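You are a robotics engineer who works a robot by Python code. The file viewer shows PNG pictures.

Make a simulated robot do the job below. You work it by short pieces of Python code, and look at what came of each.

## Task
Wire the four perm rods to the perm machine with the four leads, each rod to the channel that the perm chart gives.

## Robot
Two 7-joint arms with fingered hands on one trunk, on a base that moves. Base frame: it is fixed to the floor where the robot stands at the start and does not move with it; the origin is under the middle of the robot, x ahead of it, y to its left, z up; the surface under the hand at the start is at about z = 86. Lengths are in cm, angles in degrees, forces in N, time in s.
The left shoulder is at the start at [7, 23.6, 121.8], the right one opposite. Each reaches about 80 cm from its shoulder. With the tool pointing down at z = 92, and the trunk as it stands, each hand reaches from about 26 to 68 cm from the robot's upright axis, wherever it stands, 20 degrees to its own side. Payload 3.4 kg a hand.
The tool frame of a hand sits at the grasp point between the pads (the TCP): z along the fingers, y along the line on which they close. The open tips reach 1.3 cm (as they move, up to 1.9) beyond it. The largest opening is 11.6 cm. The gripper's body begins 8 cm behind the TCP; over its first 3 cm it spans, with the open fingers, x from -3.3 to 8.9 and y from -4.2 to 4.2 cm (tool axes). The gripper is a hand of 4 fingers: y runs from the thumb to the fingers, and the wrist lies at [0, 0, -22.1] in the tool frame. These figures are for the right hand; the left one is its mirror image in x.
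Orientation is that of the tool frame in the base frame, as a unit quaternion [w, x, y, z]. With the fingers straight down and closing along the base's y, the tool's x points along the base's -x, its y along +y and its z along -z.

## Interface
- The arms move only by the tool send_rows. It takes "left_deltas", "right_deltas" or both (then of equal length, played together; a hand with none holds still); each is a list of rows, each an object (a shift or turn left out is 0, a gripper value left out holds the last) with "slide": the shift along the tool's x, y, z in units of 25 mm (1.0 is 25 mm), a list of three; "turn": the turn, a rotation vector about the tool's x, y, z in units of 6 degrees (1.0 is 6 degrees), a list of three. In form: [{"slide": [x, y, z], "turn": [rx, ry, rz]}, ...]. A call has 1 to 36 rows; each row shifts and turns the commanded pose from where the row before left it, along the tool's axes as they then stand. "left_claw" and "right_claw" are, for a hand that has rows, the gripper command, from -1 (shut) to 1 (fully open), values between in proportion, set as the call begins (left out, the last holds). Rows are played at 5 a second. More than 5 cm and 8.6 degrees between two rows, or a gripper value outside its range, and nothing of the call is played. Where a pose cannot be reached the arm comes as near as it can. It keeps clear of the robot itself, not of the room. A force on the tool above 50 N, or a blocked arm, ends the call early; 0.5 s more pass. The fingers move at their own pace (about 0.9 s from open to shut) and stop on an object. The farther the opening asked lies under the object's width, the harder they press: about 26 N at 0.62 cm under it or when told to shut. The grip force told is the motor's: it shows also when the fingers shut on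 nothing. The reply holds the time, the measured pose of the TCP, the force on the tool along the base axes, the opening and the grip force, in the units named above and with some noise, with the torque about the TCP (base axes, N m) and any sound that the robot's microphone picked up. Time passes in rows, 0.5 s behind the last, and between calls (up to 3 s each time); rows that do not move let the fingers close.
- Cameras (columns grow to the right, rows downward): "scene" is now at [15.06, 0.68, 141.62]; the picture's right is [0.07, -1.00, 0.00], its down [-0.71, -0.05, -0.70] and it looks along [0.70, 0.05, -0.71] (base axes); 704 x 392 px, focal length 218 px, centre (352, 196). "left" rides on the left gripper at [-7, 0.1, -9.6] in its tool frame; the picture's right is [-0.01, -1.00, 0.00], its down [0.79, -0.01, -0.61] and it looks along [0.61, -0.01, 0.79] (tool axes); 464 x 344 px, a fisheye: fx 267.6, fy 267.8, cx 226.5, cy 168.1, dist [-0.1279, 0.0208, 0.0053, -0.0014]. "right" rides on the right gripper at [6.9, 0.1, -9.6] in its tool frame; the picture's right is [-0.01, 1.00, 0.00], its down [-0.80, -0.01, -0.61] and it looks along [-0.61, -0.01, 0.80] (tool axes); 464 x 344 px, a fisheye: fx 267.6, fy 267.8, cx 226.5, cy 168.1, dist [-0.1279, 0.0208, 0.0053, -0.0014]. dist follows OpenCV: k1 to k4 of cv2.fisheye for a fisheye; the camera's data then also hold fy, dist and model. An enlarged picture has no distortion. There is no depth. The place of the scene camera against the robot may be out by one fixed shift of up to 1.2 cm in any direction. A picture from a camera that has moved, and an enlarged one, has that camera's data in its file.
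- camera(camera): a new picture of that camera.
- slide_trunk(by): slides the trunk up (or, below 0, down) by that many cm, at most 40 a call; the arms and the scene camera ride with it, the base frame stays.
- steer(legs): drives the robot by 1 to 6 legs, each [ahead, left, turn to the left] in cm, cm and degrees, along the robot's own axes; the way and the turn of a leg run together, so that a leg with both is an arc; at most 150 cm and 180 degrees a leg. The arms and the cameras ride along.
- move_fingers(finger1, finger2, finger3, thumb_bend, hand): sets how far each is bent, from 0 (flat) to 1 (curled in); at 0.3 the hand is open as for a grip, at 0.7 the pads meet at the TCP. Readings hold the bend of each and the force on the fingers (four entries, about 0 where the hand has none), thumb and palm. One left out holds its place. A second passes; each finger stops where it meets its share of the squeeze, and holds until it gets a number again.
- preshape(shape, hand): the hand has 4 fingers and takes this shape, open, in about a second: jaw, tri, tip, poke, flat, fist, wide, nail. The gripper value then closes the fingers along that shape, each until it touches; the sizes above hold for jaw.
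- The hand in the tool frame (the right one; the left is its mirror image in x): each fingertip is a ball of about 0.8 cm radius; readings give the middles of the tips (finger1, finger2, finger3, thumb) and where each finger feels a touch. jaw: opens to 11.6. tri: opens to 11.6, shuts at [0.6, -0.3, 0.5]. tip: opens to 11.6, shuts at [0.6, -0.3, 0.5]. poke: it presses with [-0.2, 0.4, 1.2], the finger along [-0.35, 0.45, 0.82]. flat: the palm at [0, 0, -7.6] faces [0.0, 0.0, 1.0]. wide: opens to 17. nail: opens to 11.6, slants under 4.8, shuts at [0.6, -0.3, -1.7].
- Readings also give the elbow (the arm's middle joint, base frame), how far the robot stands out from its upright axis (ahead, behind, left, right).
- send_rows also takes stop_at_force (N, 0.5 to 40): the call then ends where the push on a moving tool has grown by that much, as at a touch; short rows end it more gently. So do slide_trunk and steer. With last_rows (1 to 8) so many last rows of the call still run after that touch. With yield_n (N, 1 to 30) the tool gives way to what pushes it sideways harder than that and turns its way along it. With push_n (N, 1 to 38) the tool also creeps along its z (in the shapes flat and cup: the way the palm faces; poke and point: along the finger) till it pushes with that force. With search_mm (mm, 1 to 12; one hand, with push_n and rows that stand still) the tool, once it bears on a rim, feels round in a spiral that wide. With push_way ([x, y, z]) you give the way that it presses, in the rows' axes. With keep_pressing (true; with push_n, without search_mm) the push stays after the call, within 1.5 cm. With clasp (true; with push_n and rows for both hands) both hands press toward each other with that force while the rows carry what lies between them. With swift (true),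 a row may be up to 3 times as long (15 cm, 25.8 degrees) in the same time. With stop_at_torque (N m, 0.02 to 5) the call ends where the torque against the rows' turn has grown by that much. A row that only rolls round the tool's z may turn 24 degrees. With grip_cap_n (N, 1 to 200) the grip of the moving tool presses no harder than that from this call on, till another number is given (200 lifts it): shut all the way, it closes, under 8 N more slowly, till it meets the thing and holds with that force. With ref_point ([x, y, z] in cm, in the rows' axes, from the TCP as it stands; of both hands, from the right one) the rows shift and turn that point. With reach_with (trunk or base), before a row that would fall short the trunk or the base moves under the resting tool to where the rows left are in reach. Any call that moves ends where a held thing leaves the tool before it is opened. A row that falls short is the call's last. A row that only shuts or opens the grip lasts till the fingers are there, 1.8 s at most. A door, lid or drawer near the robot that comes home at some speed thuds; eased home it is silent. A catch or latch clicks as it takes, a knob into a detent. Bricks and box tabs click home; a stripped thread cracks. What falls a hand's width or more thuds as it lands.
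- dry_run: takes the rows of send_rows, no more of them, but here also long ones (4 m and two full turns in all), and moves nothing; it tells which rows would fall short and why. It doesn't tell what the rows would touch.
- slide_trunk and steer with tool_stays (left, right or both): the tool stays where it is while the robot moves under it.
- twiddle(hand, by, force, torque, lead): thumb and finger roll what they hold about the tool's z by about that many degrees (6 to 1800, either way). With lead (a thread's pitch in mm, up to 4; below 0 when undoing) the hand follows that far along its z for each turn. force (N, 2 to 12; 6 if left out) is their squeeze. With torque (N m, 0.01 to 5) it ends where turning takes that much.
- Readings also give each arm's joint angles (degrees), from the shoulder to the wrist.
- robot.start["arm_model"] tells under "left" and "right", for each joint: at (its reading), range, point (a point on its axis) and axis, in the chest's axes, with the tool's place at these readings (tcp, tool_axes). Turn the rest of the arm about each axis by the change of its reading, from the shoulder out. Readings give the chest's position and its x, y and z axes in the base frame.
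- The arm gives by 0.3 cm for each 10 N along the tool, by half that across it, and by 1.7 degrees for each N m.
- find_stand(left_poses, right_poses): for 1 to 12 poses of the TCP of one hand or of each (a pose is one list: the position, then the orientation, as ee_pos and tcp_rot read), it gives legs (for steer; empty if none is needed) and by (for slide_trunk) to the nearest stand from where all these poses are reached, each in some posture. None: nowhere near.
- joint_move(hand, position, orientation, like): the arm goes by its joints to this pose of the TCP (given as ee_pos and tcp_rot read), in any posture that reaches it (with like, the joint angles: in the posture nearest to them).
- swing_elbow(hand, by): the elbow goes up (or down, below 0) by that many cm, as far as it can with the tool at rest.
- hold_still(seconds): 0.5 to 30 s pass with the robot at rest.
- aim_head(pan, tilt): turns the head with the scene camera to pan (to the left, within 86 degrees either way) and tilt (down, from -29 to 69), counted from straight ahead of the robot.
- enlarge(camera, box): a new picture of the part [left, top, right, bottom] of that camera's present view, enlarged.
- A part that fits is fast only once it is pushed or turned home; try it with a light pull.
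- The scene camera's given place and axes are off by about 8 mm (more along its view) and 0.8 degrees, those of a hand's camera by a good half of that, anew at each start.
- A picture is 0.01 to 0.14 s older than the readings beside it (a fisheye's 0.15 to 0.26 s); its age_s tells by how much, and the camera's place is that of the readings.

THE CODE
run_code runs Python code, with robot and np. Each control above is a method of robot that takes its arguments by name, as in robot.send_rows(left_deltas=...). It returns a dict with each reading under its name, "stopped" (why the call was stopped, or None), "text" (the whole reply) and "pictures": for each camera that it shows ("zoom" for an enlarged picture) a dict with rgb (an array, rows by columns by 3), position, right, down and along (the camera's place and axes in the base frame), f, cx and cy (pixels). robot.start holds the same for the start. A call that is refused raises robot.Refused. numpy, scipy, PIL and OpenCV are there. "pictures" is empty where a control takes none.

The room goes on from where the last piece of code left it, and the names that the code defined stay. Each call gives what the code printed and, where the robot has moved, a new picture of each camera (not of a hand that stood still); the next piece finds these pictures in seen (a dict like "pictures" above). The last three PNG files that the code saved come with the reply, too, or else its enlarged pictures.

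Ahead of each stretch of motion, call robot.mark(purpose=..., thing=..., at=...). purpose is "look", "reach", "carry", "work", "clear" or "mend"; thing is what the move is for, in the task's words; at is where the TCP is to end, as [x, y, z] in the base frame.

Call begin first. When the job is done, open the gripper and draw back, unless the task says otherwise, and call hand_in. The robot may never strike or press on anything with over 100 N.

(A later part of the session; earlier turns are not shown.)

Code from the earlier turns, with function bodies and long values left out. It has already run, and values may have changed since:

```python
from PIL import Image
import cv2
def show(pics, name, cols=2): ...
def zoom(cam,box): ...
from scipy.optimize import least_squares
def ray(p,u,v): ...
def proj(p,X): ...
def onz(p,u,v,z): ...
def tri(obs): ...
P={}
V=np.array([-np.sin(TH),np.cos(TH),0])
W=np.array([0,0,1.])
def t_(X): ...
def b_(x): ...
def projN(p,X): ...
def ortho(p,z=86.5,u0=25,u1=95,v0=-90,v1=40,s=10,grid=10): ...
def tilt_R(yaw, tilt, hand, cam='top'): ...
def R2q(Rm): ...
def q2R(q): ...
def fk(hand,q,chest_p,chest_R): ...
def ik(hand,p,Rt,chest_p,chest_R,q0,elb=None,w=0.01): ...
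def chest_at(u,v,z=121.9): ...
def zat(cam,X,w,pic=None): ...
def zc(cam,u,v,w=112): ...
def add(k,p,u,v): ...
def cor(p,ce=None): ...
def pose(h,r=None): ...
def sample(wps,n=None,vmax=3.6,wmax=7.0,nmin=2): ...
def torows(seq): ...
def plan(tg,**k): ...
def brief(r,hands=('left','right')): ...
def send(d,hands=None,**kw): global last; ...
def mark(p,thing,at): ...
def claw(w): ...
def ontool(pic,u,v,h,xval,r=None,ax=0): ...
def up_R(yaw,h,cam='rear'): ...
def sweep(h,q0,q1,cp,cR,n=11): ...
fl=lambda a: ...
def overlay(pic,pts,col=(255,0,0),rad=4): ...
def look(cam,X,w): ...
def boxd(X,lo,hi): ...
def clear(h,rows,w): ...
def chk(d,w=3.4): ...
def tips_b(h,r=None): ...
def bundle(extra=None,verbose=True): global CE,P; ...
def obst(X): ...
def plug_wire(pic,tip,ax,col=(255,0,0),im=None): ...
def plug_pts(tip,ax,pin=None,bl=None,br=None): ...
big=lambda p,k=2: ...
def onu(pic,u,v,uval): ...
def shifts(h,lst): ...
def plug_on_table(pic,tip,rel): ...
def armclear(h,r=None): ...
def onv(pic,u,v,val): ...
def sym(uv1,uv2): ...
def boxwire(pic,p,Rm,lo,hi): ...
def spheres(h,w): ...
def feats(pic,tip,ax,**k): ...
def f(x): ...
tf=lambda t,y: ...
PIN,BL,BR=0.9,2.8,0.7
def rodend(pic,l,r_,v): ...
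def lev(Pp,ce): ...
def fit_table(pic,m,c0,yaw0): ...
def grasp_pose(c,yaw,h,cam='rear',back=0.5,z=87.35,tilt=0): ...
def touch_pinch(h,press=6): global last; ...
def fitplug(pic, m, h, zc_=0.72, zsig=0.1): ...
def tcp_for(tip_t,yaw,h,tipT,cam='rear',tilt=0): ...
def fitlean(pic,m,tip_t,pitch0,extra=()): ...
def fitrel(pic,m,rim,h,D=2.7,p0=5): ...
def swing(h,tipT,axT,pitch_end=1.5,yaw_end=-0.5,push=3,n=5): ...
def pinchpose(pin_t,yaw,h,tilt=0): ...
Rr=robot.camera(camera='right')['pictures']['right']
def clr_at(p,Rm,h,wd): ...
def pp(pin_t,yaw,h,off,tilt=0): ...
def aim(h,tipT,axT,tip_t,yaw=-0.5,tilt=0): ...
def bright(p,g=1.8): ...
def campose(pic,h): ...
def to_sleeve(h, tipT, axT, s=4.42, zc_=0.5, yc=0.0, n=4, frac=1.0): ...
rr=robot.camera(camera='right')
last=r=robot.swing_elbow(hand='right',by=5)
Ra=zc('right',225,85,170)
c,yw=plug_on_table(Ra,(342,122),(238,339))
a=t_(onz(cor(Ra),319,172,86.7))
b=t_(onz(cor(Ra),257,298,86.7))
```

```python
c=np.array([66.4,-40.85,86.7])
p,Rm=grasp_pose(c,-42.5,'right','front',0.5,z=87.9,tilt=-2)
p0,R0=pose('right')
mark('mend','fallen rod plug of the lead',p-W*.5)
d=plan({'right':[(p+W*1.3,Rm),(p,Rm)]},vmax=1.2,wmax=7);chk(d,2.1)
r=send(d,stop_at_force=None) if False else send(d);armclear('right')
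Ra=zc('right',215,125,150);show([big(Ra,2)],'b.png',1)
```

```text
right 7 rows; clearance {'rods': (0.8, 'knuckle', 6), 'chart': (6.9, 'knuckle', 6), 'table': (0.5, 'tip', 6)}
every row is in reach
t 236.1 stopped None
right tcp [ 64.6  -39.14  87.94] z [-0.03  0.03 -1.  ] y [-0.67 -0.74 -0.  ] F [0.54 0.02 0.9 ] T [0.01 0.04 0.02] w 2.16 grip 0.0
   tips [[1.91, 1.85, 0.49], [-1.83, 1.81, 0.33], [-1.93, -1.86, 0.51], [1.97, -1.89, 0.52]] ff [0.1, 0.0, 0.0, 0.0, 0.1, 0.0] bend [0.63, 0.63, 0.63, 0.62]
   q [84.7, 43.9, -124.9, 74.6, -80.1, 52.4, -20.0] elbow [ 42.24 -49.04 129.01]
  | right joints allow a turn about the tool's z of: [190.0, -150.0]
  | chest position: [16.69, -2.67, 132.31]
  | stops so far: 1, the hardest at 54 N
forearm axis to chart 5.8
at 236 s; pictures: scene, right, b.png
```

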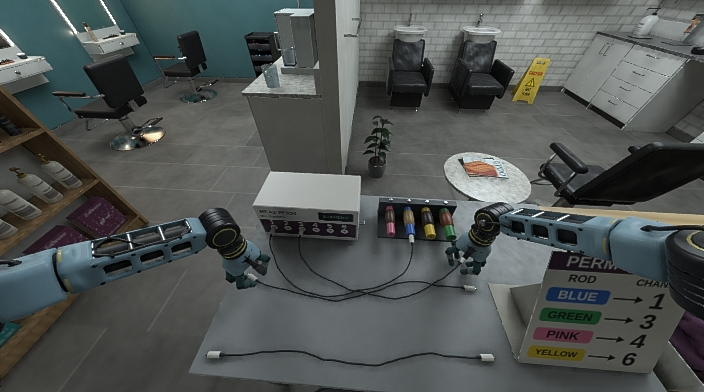

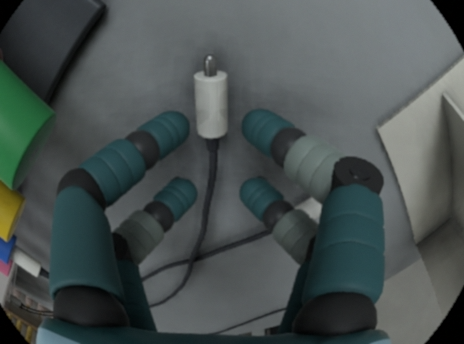

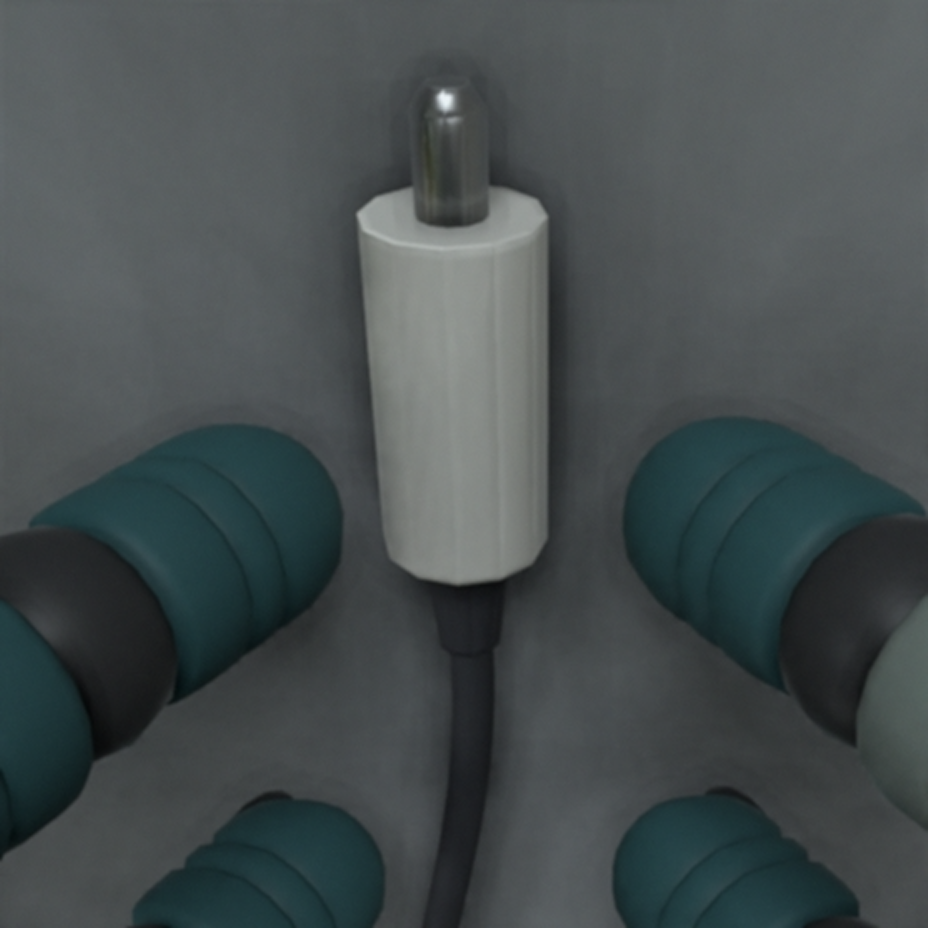

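```python
Rm=pose('right')[1];dn=Rm.T@(-W)
rows=[{'slide':fl((np.array([0,-.07,0])+dn*.1)/2.5)}]*2+[{'slide':fl(dn*.11/2.5)}]*6
r=send({'right_deltas':rows},right_claw=claw(1.6),stop_at_force=3.5)
r=send({'right_deltas':[{}]*3},push_n=6)
last=r=robot.move_fingers(finger1=0.725,thumb_bend=0.72,hand='right');brief(r,['right']);armclear('right')
Ra=zc('right',215,125,150);show([big(Ra,2)],'b.png',1)
```

```text
t 238.2 stopped stopped in row 8 (right hand): the force on the tool changed by as much as was asked; the commanded pose now lies on the row's line, as far along as the tool got
right tcp [ 64.76 -39.08  87.43] z [-0.03  0.02 -1.  ] y [-0.67 -0.74 -0.  ] F [-0.22 -0.03  2.5 ] T [-0.01 -0.06  0.  ] w 1.61 grip 0.0
   tips [[1.91, 1.66, 0.47], [-1.91, 1.46, 0.44], [-1.96, -1.63, 0.39], [1.91, -1.55, 0.51]] ff [1.0, 0.1, 0.1, 0.0, 1.0, 0.0] bend [0.65, 0.65, 0.65, 0.64]
   q [83.8, 43.1, -124.7, 73.5, -80.0, 51.9, -20.2] elbow [ 42.75 -49.07 128.43]
  | right_touch: [[2.26, 1.69, 1.4], -, -, [2.27, -1.71, 1.39]]
  | right joints allow a turn about the tool's z of: [190.0, -150.0]
  | chest position: [16.6, -2.87, 132.21]
  | stops so far: 1, the hardest at 54 N
  | stopped in row 8 (right hand): the force on the tool changed by as much as was asked; the commanded pose now lies on the row's line, as far along as the tool got
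t 239.4 stopped None
right tcp [ 64.76 -39.07  87.43] z [-0.02  0.02 -1.  ] y [-0.67 -0.74 -0.  ] F [0.07 0.19 6.8 ] T [-0.09 -0.14 -0.03] w 1.55 grip 0.1
   tips [[1.91, 1.66, 0.47], [-1.91, 1.46, 0.44], [-1.96, -1.63, 0.39], [1.91, -1.55, 0.51]] ff [3.1, 0.0, 0.1, 0.0, 4.3, 0.0] bend [0.65, 0.65, 0.65, 0.65]
   q [83.7, 43.1, -124.7, 73.4, -80.2, 51.8, -20.1] elbow [ 42.75 -49.07 128.43]
  | left_mean force: [-0.05, 0.02, 0.15]
  | right_mean force: [0.05, -0.14, 4.96]
  | right_touch: [[2.26, 1.62, 1.38], -, -, [2.3, -1.68, 1.34]]
  | right joints allow a turn about the tool's z of: [190.0, -150.0]
  | chest position: [16.57, -2.54, 132.22]
  | stops so far: 1, the hardest at 54 N
t 240.3 stopped None
right tcp [ 64.76 -39.    87.48] z [-0.02  0.02 -1.  ] y [-0.67 -0.74 -0.  ] F [0.8  0.46 9.1 ] T [-0.12 -0.13  0.01] w 0.95 grip 11.0
   tips [[1.92, 1.46, 0.66], [-1.91, 1.46, 0.44], [-1.96, -1.63, 0.39], [1.87, -0.91, 0.62]] ff [10.7, 0.0, 0.1, 0.0, 11.3, 0.0] bend [0.65, 0.65, 0.65, 0.7]
   q [83.9, 43.1, -124.7, 73.6, -80.3, 51.8, -20.0] elbow [ 42.43 -48.7  128.43]
  | left_mean force: [-0.25, -0.12, -0.21]
  | right_mean force: [0.22, 1.02, 8.15]
  | right_touch: [[1.99, 1.16, 0.91], -, -, [2.02, -0.6, 0.93]]
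  | chest position: [16.55, -2.51, 132.22]
  | stops so far: 1, the hardest at 54 N
forearm axis to chart 5.7
at 240 s; pictures: scene, right, b.png
```

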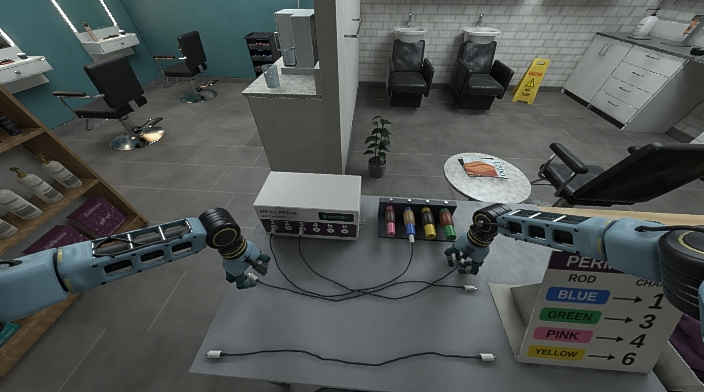

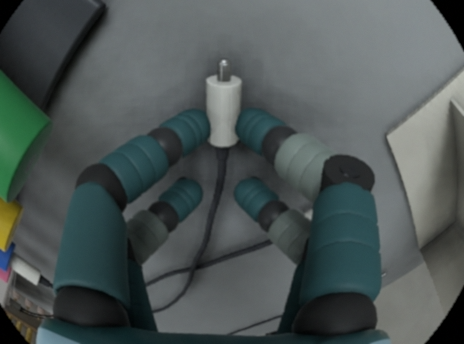

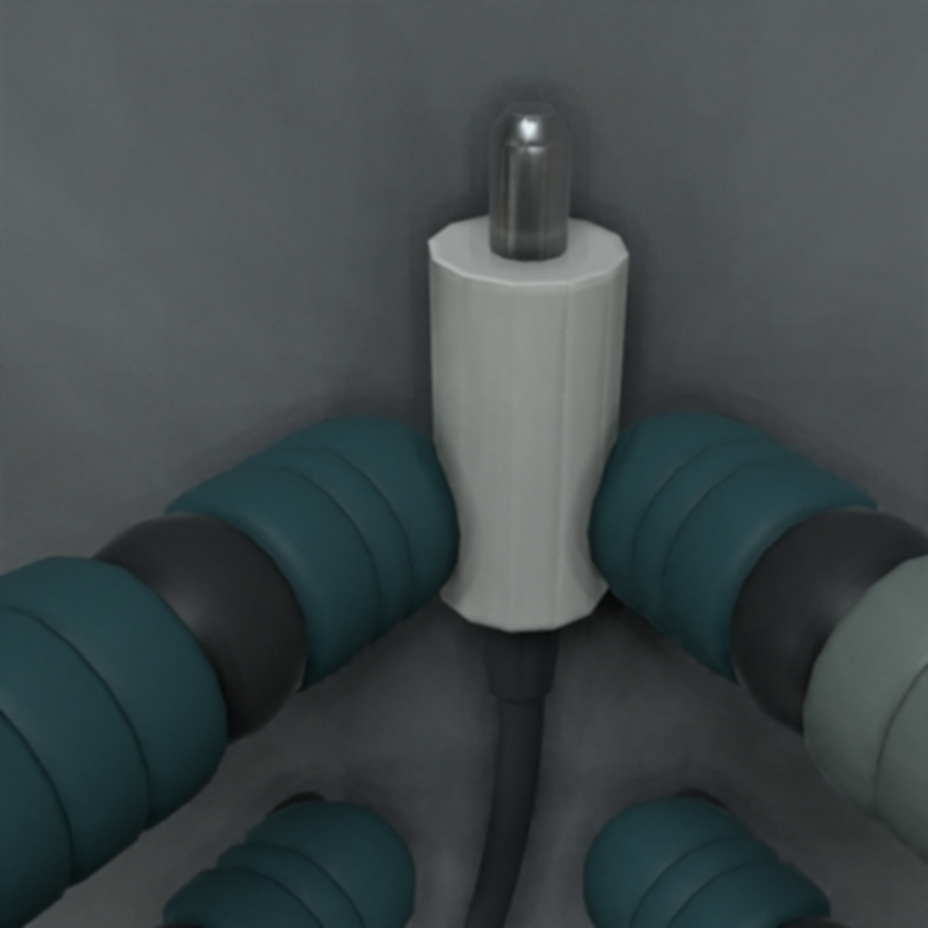

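```python
mark('carry','lead (rod plug) to the green rod',b_((64.2,-38.5,89)))
r=send({'right_deltas':shifts('right',[(0,0,.12),(0,0,.15),(-.1,.05,.35),(-.2,.15,.5),(-.2,.15,.45)])})
Ra=zc('right',215,125,150);show([big(Ra,2)],'b.png',1)
```

```text
t 241.8 stopped None
right tcp [ 64.03 -38.91  88.66] z [-0.02  0.03 -1.  ] y [-0.67 -0.74 -0.  ] F [ 0.43 -0.89  0.5 ] T [0. 0. 0.] w 0.98 grip 5.1
   tips [[1.9, 1.62, 0.54], [-1.99, 1.65, 0.38], [-1.96, -1.63, 0.39], [1.87, -0.91, 0.62]] ff [5.5, 0.1, 0.0, 0.1, 5.1, 0.0] bend [0.64, 0.65, 0.65, 0.7]
   q [86.2, 45.2, -125.1, 77.8, -81.5, 53.0, -17.9] elbow [ 42.47 -49.52 129.32]
  | right_touch: [[1.83, 0.96, 0.83], -, -, [1.82, -0.35, 0.68]]
  | right joints allow a turn about the tool's z of: [190.0, -150.0]
  | chest position: [16.73, -2.78, 132.34]
  | stops so far: 1, the hardest at 54 N
at 242 s; pictures: scene, right, b.png
```

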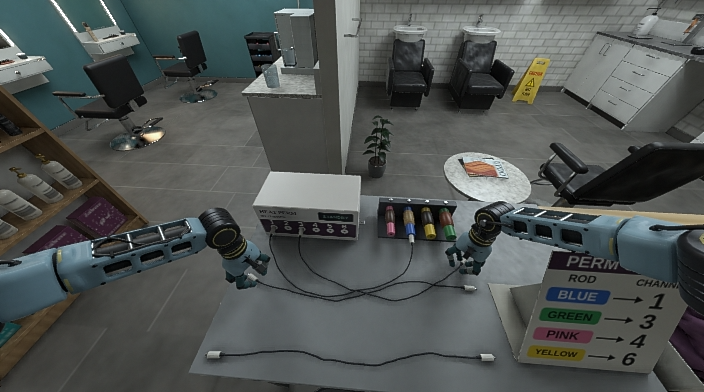

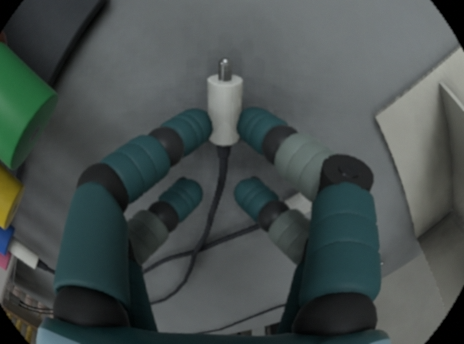

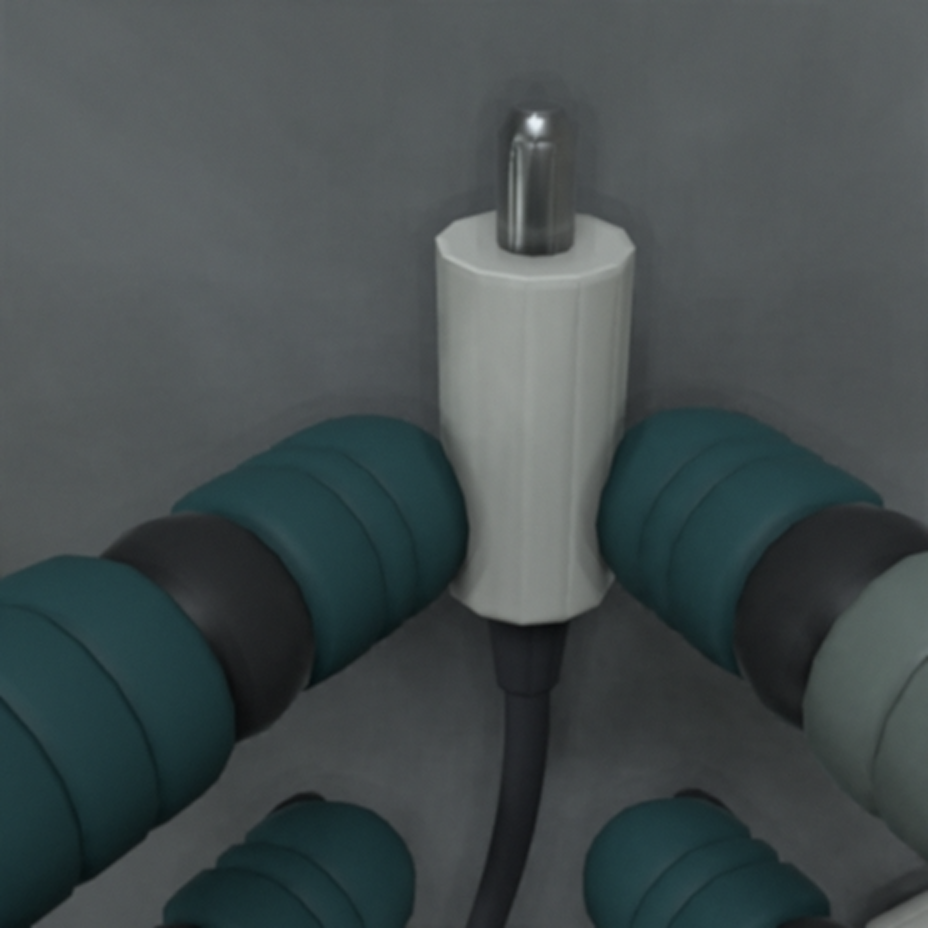

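```python
m0=dict(pin_v=51.5,pin_u=265,front_v=106.5,front_w=142,front_l=214,front_r=314,back_v=315.5,rel_v=350.5,rel_u=260.5)
m1=dict(pin_v=52,pin_u=268.5,front_v=105,front_w=139.5,front_l=218,front_r=318,back_v=312,rel_v=347.5,rel_u=263)
t0,a0=fitplug(Ra,m0,'right',0.7,5);t1,a1=fitplug(Ra,m1,'right',0.7,5)
print(a0,a1)
print(PIN,BL,BR)
```

```text
tipT [4.7  0.49 0.79] z at pinch 0.87 world pitch -0.5 yaw -44.6 res [ 1.7  0.2 -1.5 -0.9 -0.3  0.1  0.5  0.1  0.   0. ] tip [ 67.31 -42.23  87.72]
tipT [4.67 0.54 0.94] z at pinch 1.01 world pitch -0.7 yaw -44.7 res [ 0.9  0.5 -1.  -0.5  0.  -0.7  0.6 -0.1  0.2  0.1] tip [ 67.25 -42.25  87.57]
[ 1.    0.04 -0.03] [ 1.    0.04 -0.02]
0.9 2.8 0.7
at 242 s; pictures: none, as the robot has not moved
```

```python
def unbias(h,tT,dz):
    cam=np.array([6.9,.1,-9.6]) if h=='right' else np.array([-7,.1,-9.6]);return cam+(tT-cam)*(1-dz/(tT[2]+9.6))
tR=unbias('right',t1,0.2);aR=a1+np.array([0,0,-.008]);aR/=np.linalg.norm(aR);print(tR,aR)
wr=[aim('right',tR,aR,(67.6,-39.8,90.0),-24,-1),aim('right',tR,aR,(68.9,-37.3,91.4),-5,0),aim('right',tR,aR,(70.5,-36.87,91.47),-0.5,0)]
d=plan({'right':wr},vmax=1.3,wmax=6);chk(d,1.8)
mark('carry','lead (rod plug) to the green rod',wr[-1][0])
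r=send(d);armclear('right')
Ra=zc('right',222,75,150);show([big(Ra,2)],'b.png',1)
```

```text
[4.71 0.53 0.74] [ 1.    0.04 -0.03]
right 11 rows; clearance {'rods': (1.5, 'knuckle', 0), 'rack': (9.3, 'camera', 10), 'chart': (7.0, 'knuckle', 0), 'table': (1.4, 'tip', 0)}
every row is in reach
t 244.6 stopped None
right tcp [ 65.9  -36.3   92.36] z [-0.01  0.01 -1.  ] y [ 0.03 -1.   -0.01] F [0.16 0.16 0.1 ] T [0.03 0.01 0.01] w 0.97 grip 5.4
   tips [[1.9, 1.62, 0.54], [-1.99, 1.65, 0.38], [-1.96, -1.63, 0.39], [1.87, -0.91, 0.62]] ff [5.4, 0.1, 0.1, 0.0, 5.2, 0.0] bend [0.64, 0.65, 0.65, 0.7]
   q [89.2, 43.6, -121.8, 80.2, -84.2, 58.1, -56.9] elbow [ 42.87 -48.79 130.45]
  | right_touch: [[1.9, 0.91, 0.83], -, -, [1.8, -0.38, 0.73]]
  | right joints allow a turn about the tool's z of: [230.0, -110.0]
  | chest position: [16.72, -2.77, 132.34]
  | stops so far: 1, the hardest at 54 N
forearm axis to chart 9.9
at 245 s; pictures: scene, right, b.png
```

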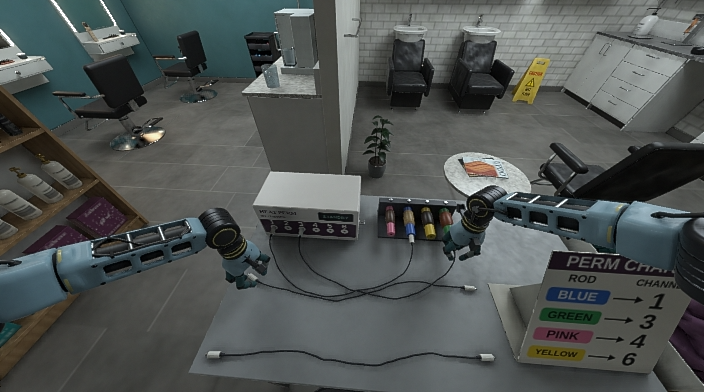

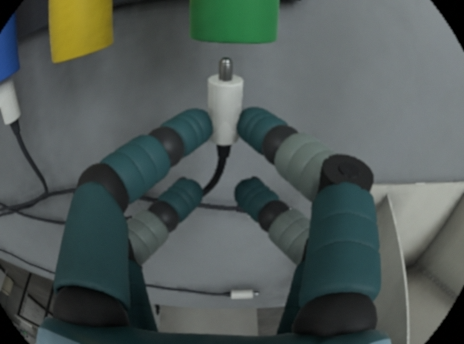

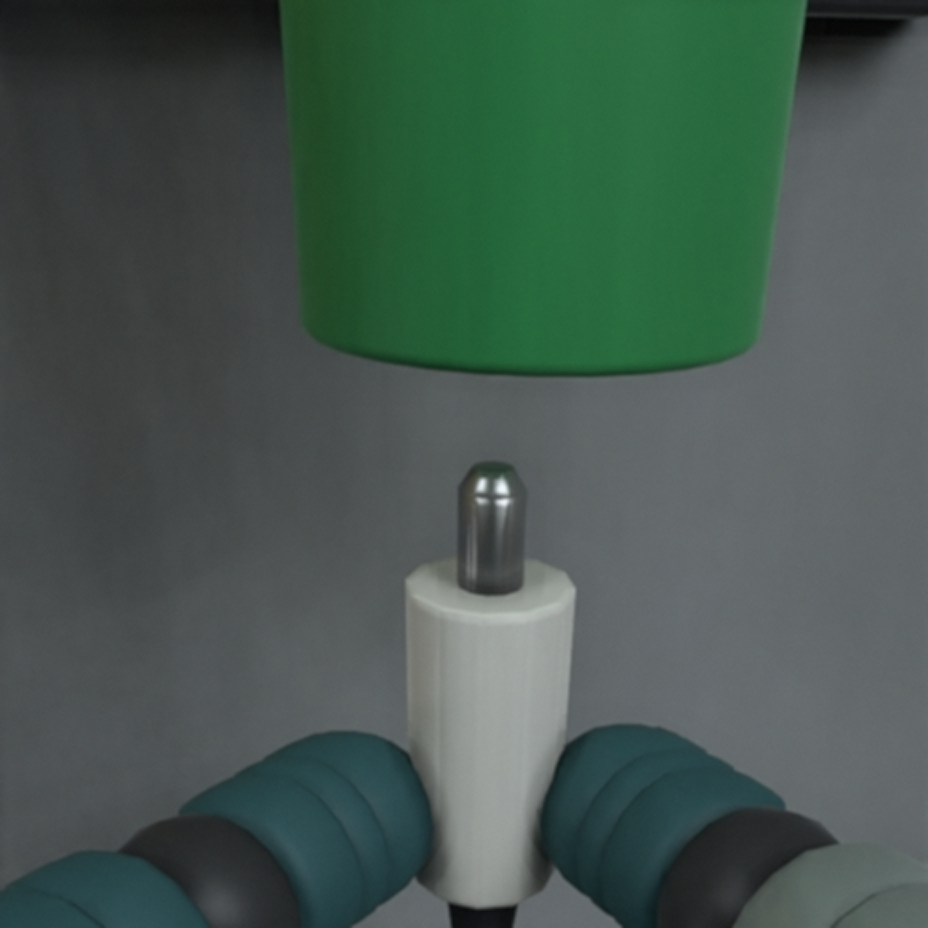

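```python
Ra=zc('right',222,75,150)
t1,a1=fitplug(Ra,dict(pin_v=230.5,pin_u=246.5,front_v=278.5,front_w=308,front_l=202.5,front_r=288,back_v=454),'right',1.0,0.1)
tR=unbias('right',t1,0.2);pc,Rm=campose(Ra,'right');print('tool',tR,'tip',t_(pc+Rm@tR),'tcp from camera',t_(pc))
a=t_(onz(cor(Ra),150.5,160,91.47));b=t_(onz(cor(Ra),379.5,168,91.47));print(a,b,(a+b)/2,np.linalg.norm(a-b))
zs=[]
for i in range(6):
    q=robot.camera(camera='right')['pictures']['right'];zs.append(t_(campose(q,'right')[0]))
print(np.array(zs))
show([big(Ra,2)],'b.png',1)
```

```text
tipT [4.71 0.56 0.9 ] z at pinch 0.99 world pitch 1.4 yaw -0.3 res [ 2.1 -0.  -1.9 -1.1  0.3 -0.3  0.8 -0.1] tip [ 70.61 -36.72  91.41]
tool [4.75 0.55 0.7 ] tip [ 70.65 -36.72  91.61] tcp from camera [ 65.89 -36.32  92.34]
[ 71.6  -35.32  91.47] [ 71.54 -38.65  91.47] [ 71.57 -36.99  91.47] 3.334838353040695
[[ 65.89 -36.32  92.34]
 [ 65.89 -36.32  92.34]
 [ 65.89 -36.32  92.34]
 [ 65.89 -36.32  92.34]
 [ 65.89 -36.32  92.34]
 [ 65.89 -36.32  92.34]]
at 245 s; pictures: b.png
```

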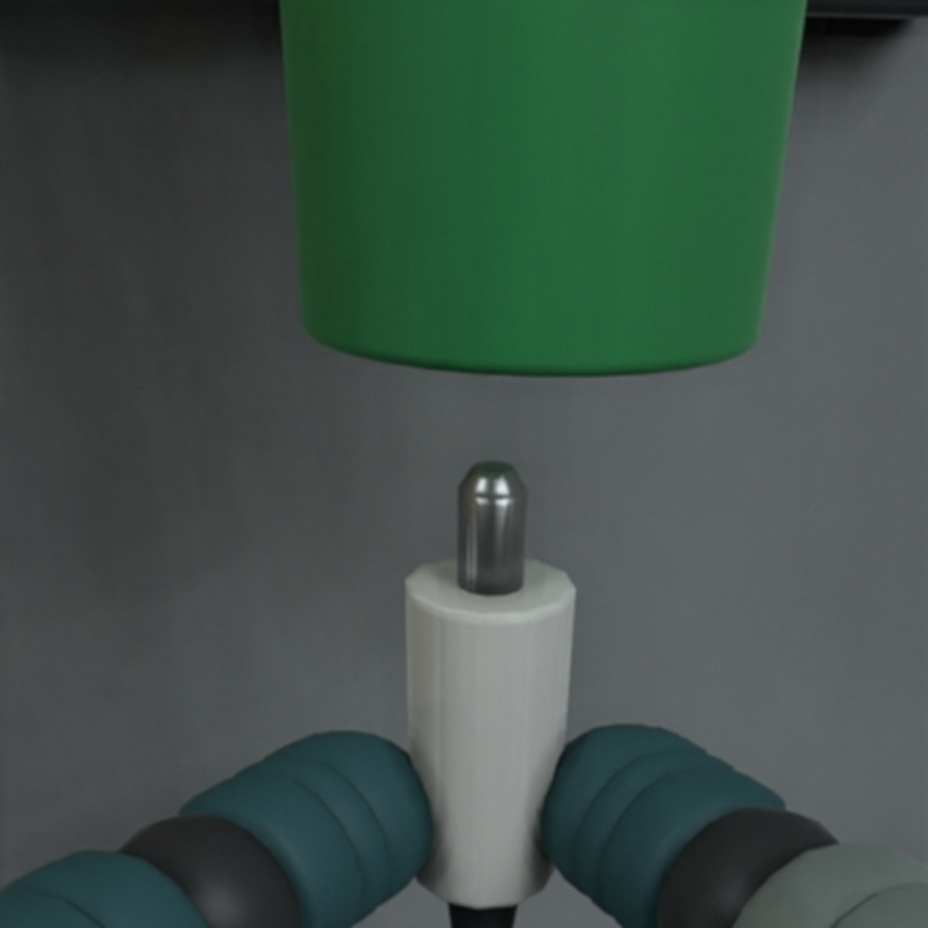

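```python
print('green',onu(Rr,76.3,81.5,71.55),'yellow',onu(Rr,87.5,151,71.6))
print({k:t_(v) for k,v in P.items()})
im=cv2.resize(Rr['rgb'][50:180,20:150],None,fx=7,fy=7,interpolation=cv2.INTER_CUBIC);Image.fromarray(im).save('a.png')
```

```text
green [ 71.55 -36.93  91.48] yellow [ 71.6  -30.53  91.57]
{'A_l': array([66.29,  6.24, 86.71]), 'B_l': array([62.35, -0.48, 86.78]), 'C_l': array([58.66, 26.26, 86.7 ]), 'D_l': array([36.72, 26.92, 86.71]), 'C_r': array([ 57.53, -40.01,  86.71]), 'D_r': array([ 40.58, -39.26,  86.72]), 's6': array([71.54, -1.96, 91.53]), 's5': array([71.59,  2.84, 91.52]), 's4': array([71.65,  7.64, 91.51]), 's2': array([71.77, 17.25, 91.51]), 's1': array([71.83, 22.07, 91.53]), 'green': array([ 71.33, -36.9 ,  91.45]), 'yellow': array([ 71.41, -30.41,  91.45]), 'blue': array([ 71.48, -23.92,  91.45]), 'bolt_g': array([ 84.15, -37.03,  94.81]), 'bolt_y': array([ 84.16, -30.49,  94.81]), 'rack_fr': array([ 73.45, -40.81,  86.59]), 'mach_tfr': array([ 71.82,  -6.66, 102.52]), 'mach_bfr': array([72.69, -6.7 , 86.28]), 'chart_fl': array([ 40.33, -46.4 ,  86.36]), 'chart_bl': array([ 59.38, -46.55,  86.08]), 's3': array([71.7 , 12.44, 91.51]), 'pink': array([ 71.55, -17.43,  91.44]), 'bolt_p': array([ 84.1 , -17.45,  94.81]), 'bolt_b': array([ 84.09, -23.99,  94.81]), 'A_r': array([ 67.35, -60.  ,  86.7 ]), 'B_l_old': array([62.35, -0.41, 86.68]), 'B_r': array([ 60.9 , -38.19,  86.71])}
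at 245 s; pictures: a.png
```

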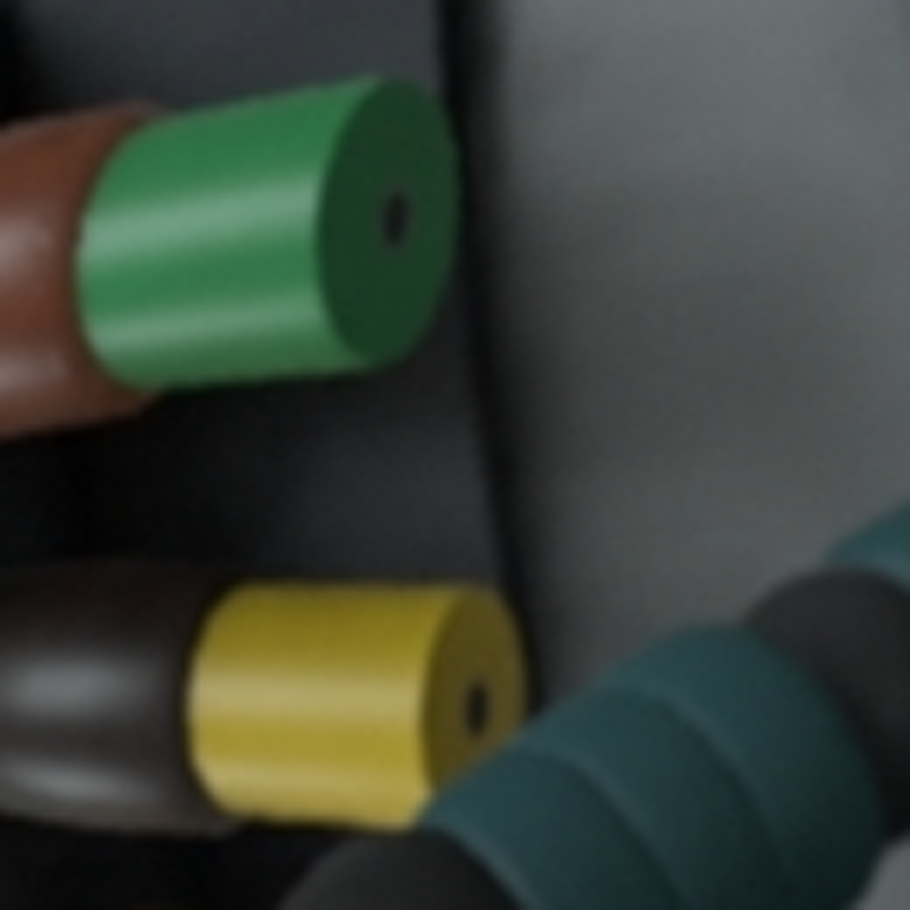

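```python
mark('work','lead into the green rod',pose('right')[0]+b_((1.2,-.26,-.12)))
r=send({'right_deltas':shifts('right',[(.2,-.11,-.05),(.22,-.11,-.05),(.15,-.04,-.02)])+[{}]})
Ra=zc('right',222,75,150);show([big(Ra,2)],'b.png',1);print(t_(campose(Ra,'right')[0]))
```

```text
t 245.6 stopped None
right tcp [ 66.58 -36.57  92.23] z [-0.01  0.01 -1.  ] y [ 0.03 -1.   -0.01] F [ 0.06 -0.13  0.  ] T [ 0.    0.01 -0.03] w 0.97 grip 5.1
   tips [[1.9, 1.62, 0.54], [-1.99, 1.65, 0.38], [-1.96, -1.63, 0.39], [1.87, -0.91, 0.62]] ff [5.3, 0.0, 0.1, 0.0, 5.2, 0.0] bend [0.64, 0.65, 0.65, 0.7]
   q [88.5, 42.9, -121.3, 77.8, -83.4, 58.2, -58.5] elbow [ 42.65 -48.76 130.32]
  | right_touch: [[1.88, 0.98, 0.82], -, -, [1.82, -0.27, 0.81]]
  | right joints allow a turn about the tool's z of: [230.0, -110.0]
  | chest position: [16.73, -2.75, 132.34]
  | stops so far: 1, the hardest at 54 N
[ 66.54 -36.52  92.05]
at 246 s; pictures: scene, right, b.png
```

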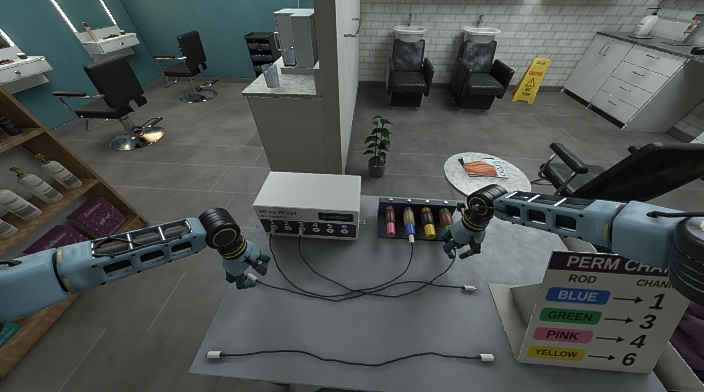

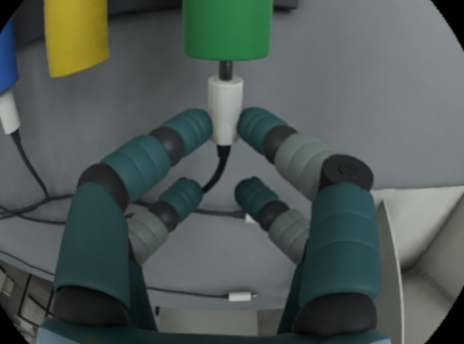

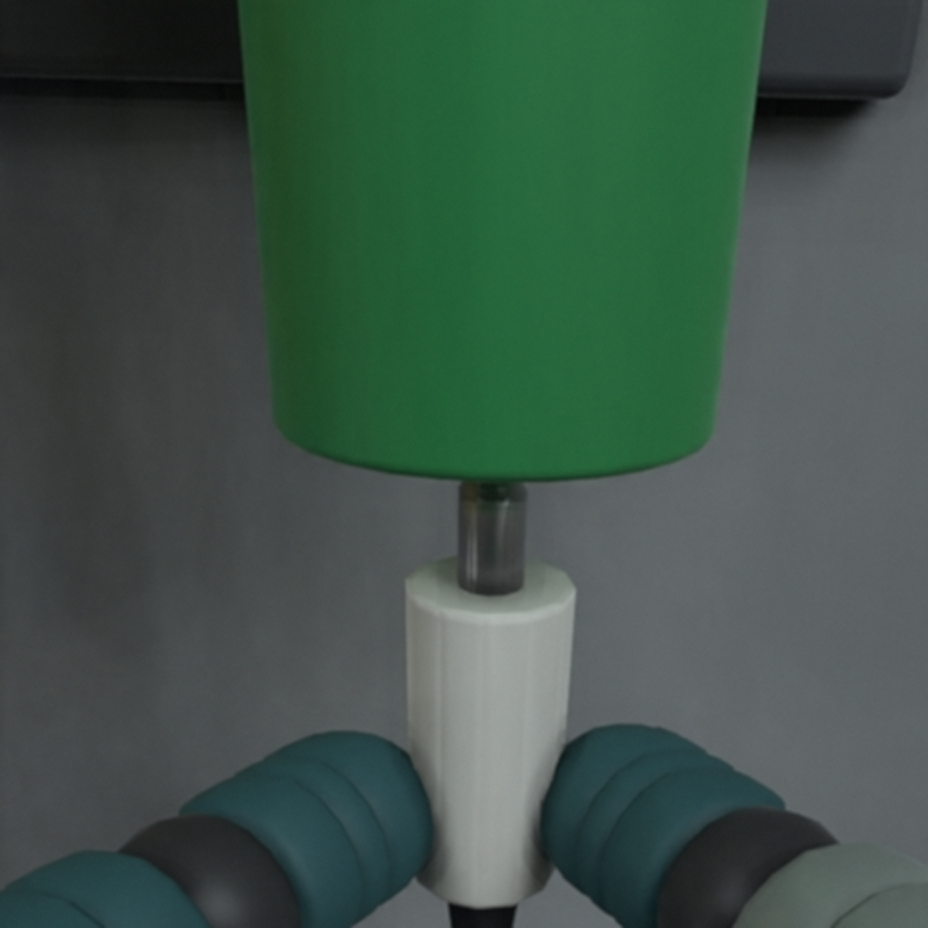

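```python
r=send({'right_deltas':shifts('right',[(.07,0,0)]*10)},stop_at_force=2.2)
Ra=zc('right',222,75,150);show([big(Ra,2)],'b.png',1);print(t_(campose(Ra,'right')[0]))
```

```text
t 247.8 stopped stopped in row 9 (right hand): the force on the tool changed by as much as was asked; the commanded pose now lies on the row's line, as far along as the tool got
right tcp [ 66.77 -36.67  92.1 ] z [-0.01  0.01 -1.  ] y [ 0.03 -1.   -0.01] F [-1.04  0.05  0.3 ] T [ 0.    0.01 -0.03] w 0.97 grip 5.0
   tips [[1.9, 1.62, 0.54], [-1.99, 1.65, 0.38], [-1.96, -1.63, 0.39], [1.75, -0.87, 0.58]] ff [5.3, 0.1, 0.1, 0.0, 5.1, 0.0] bend [0.64, 0.65, 0.65, 0.7]
   q [88.1, 42.1, -121.0, 76.6, -83.0, 58.4, -59.1] elbow [ 43.09 -48.15 130.16]
  | right_touch: [[1.95, 0.96, 0.74], -, -, [1.78, -0.29, 0.67]]
  | right joints allow a turn about the tool's z of: [230.0, -110.0]
  | chest position: [16.7, -2.77, 132.34]
  | stops so far: 1, the hardest at 54 N
  | stopped in row 9 (right hand): the force on the tool changed by as much as was asked; the commanded pose now lies on the row's line, as far along as the tool got
[ 66.78 -36.5   92.08]
at 248 s; pictures: scene, b.png
```

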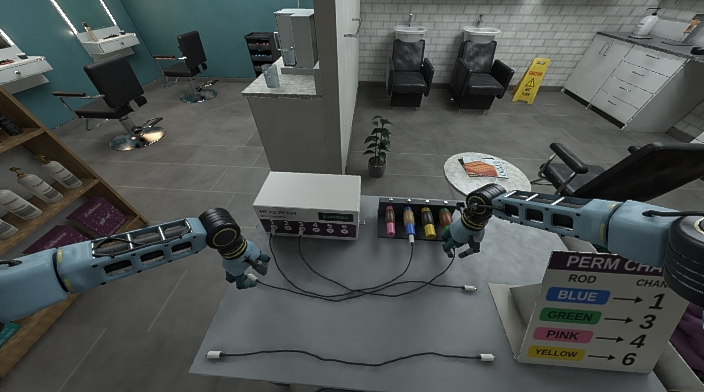

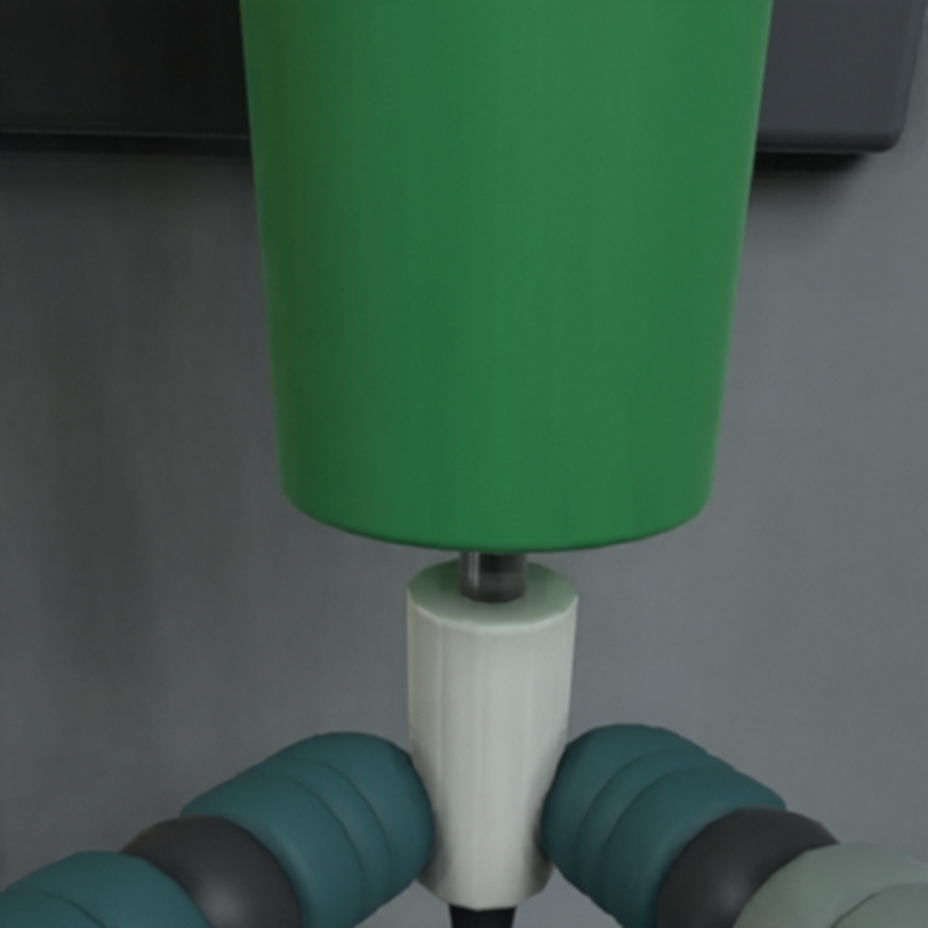

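```python
t1,a1=fitplug(Ra,dict(front_v=279.5,front_w=313,front_l=203.5,front_r=289.5,back_v=455),'right',1.0,0.05)
tR=unbias('right',t1,0.2);pc,Rm=campose(Ra,'right');print('tool',tR,'tip',t_(pc+Rm@tR))
q=cor(Ra);t=np.linspace(0,2*np.pi,360)[:,None];ring=np.cos(t)*V+np.sin(t)*W
def f(x):
    Q=projN(q,b_((x[0],x[1],91.47))+ring*x[2]/2);return [Q[:,0].min()-140.5,Q[:,0].max()-355.5,Q[:,1].max()-276]
o=least_squares(f,[71.5,-36.9,3.3]);print('face',o.x)
S3=look('scene',b_((69.5,-36.9,91.5)),60);show([big(S3,2)],'a.png',1)
```

```text
tipT [4.66 0.57 0.82] z at pinch 1.03 world pitch 4.0 yaw -0.3 res [-0.9  0.1  0.5 -0.5  1.   0.5] tip [ 71.45 -36.93  91.23]
tool [4.7  0.56 0.62] tip [ 71.5  -36.92  91.43]
face [ 71.45 -36.93   3.24]
at 248 s; pictures: a.png
```

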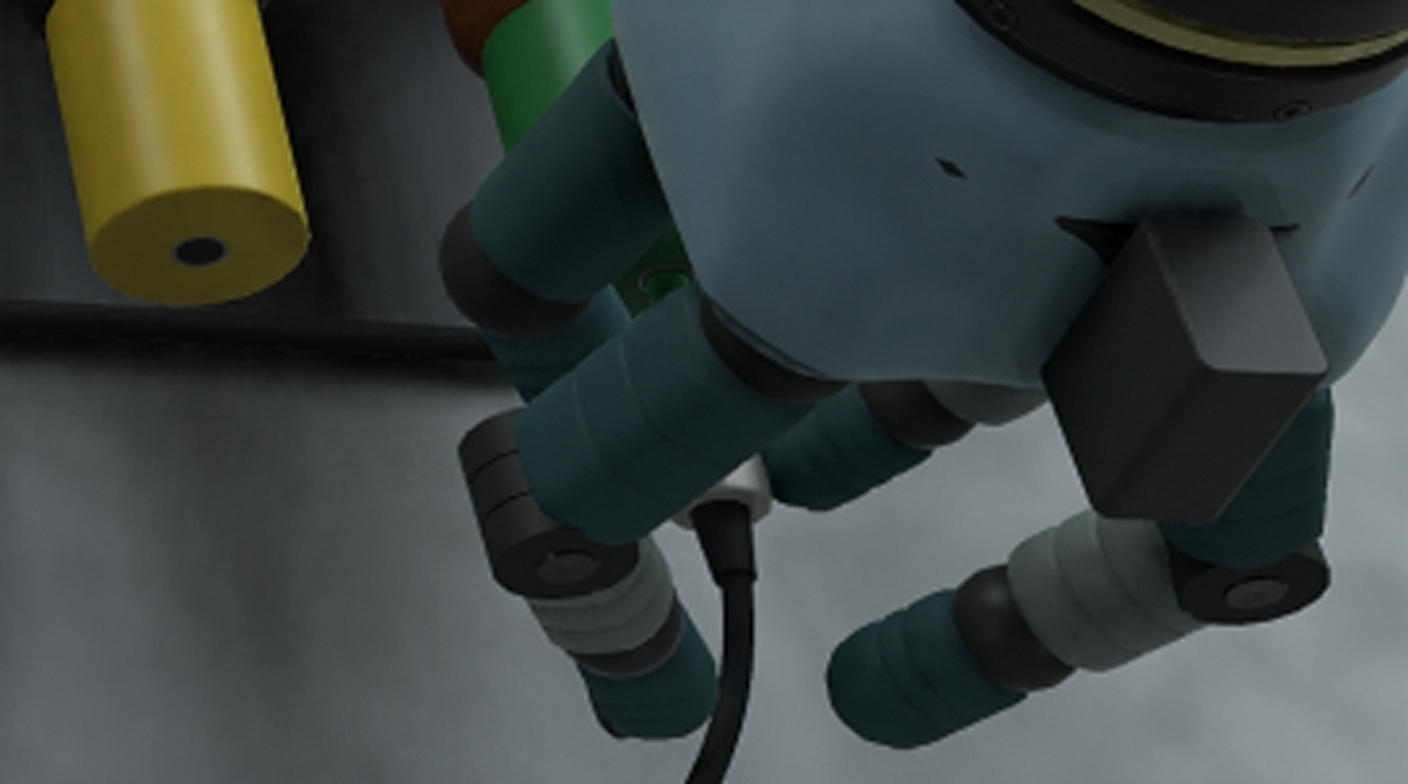

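```python
im=S3['rgb'][115:170,295:375].astype(float);im=np.clip(im*2.2,0,255).astype(np.uint8)
Image.fromarray(cv2.resize(im,None,fx=12,fy=12,interpolation=cv2.INTER_CUBIC)).save('a.png')
```

```text
at 248 s; pictures: a.png
```

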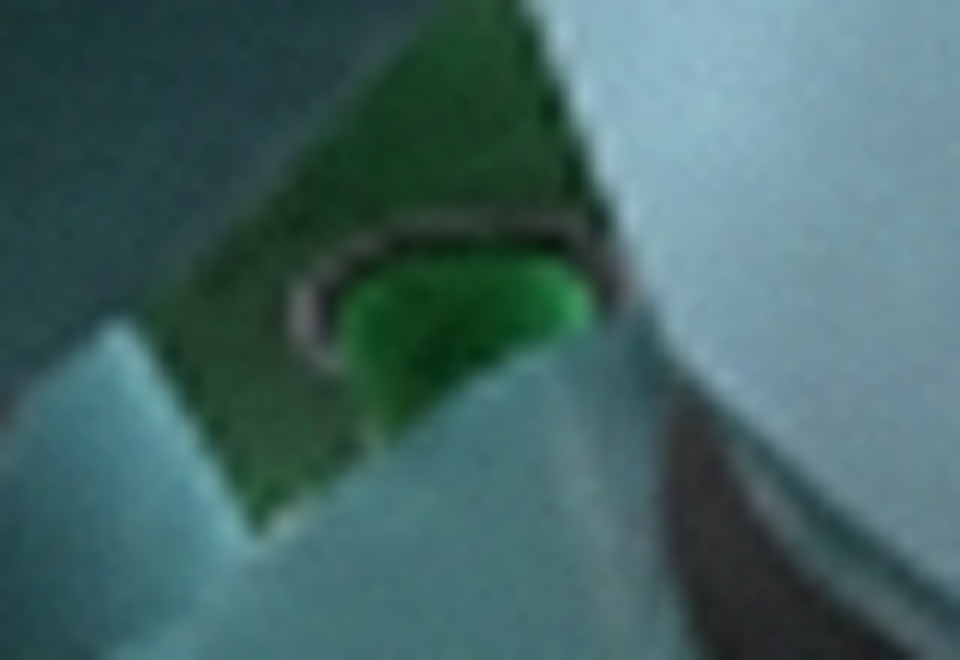

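```python
r=swing('right',np.array([4.66,.56,.62]),a1,pitch_end=16,push=1.6,n=4)
Rb=zc('right',222,75,150)
r=send({'right_deltas':[{}]*2},right_claw=claw(2.9))
Ra=zc('right',222,95,170);show([big(Rb,2)],'a.png',1);show([big(Ra,2)],'b.png',1)
```

```text
swing [-0.4  11.98  0.11]
t 249.1 stopped None
right tcp [ 67.03 -36.58  91.26] z [ 0.2   0.01 -0.98] y [ 0.03 -1.    0.  ] F [-4.33  0.34  0.9 ] T [0.05 0.03 0.01] w 0.96 grip 5.6
   tips [[1.9, 1.62, 0.54], [-1.99, 1.65, 0.38], [-1.96, -1.63, 0.39], [1.75, -0.87, 0.58]] ff [5.3, 0.0, 0.1, 0.0, 5.4, 0.0] bend [0.64, 0.65, 0.65, 0.7]
   q [89.6, 47.9, -124.8, 88.4, -99.5, 46.2, -44.9] elbow [ 41.14 -50.36 130.38]
  | right_touch: [[1.9, 1.02, 0.83], -, -, [1.84, -0.28, 0.7]]
  | right joints allow a turn about the tool's z of: [220.0, -120.0]
  | chest position: [16.67, -2.78, 132.34]
  | stops so far: 1, the hardest at 54 N
t 250.3 stopped None
right tcp [ 67.13 -36.6   91.24] z [ 0.2   0.01 -0.98] y [ 0.03 -1.    0.  ] F [0.85 0.02 0.  ] T [-0.01 -0.03  0.02] w 3.05 grip 0.1
   tips [[1.9, 2.33, 0.51], [-1.89, 2.31, 0.41], [-1.94, -2.28, 0.43], [1.78, -2.33, 0.41]] ff [0.0, 0.0, 0.1, 0.1, 0.0, 0.0] bend [0.6, 0.6, 0.6, 0.6]
   q [89.6, 47.9, -124.8, 88.3, -99.3, 46.2, -45.1] elbow [ 41.14 -50.36 130.38]
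  | left_mean force: [-0.13, -0.35, 0.17]
  | right_mean force: [-1.24, -0.47, -0.06]
  | right joints allow a turn about the tool's z of: [220.0, -120.0]
  | chest position: [16.77, -2.7, 132.3]
  | stops so far: 1, the hardest at 54 N
at 250 s; pictures: scene, right, a.png, b.png
```

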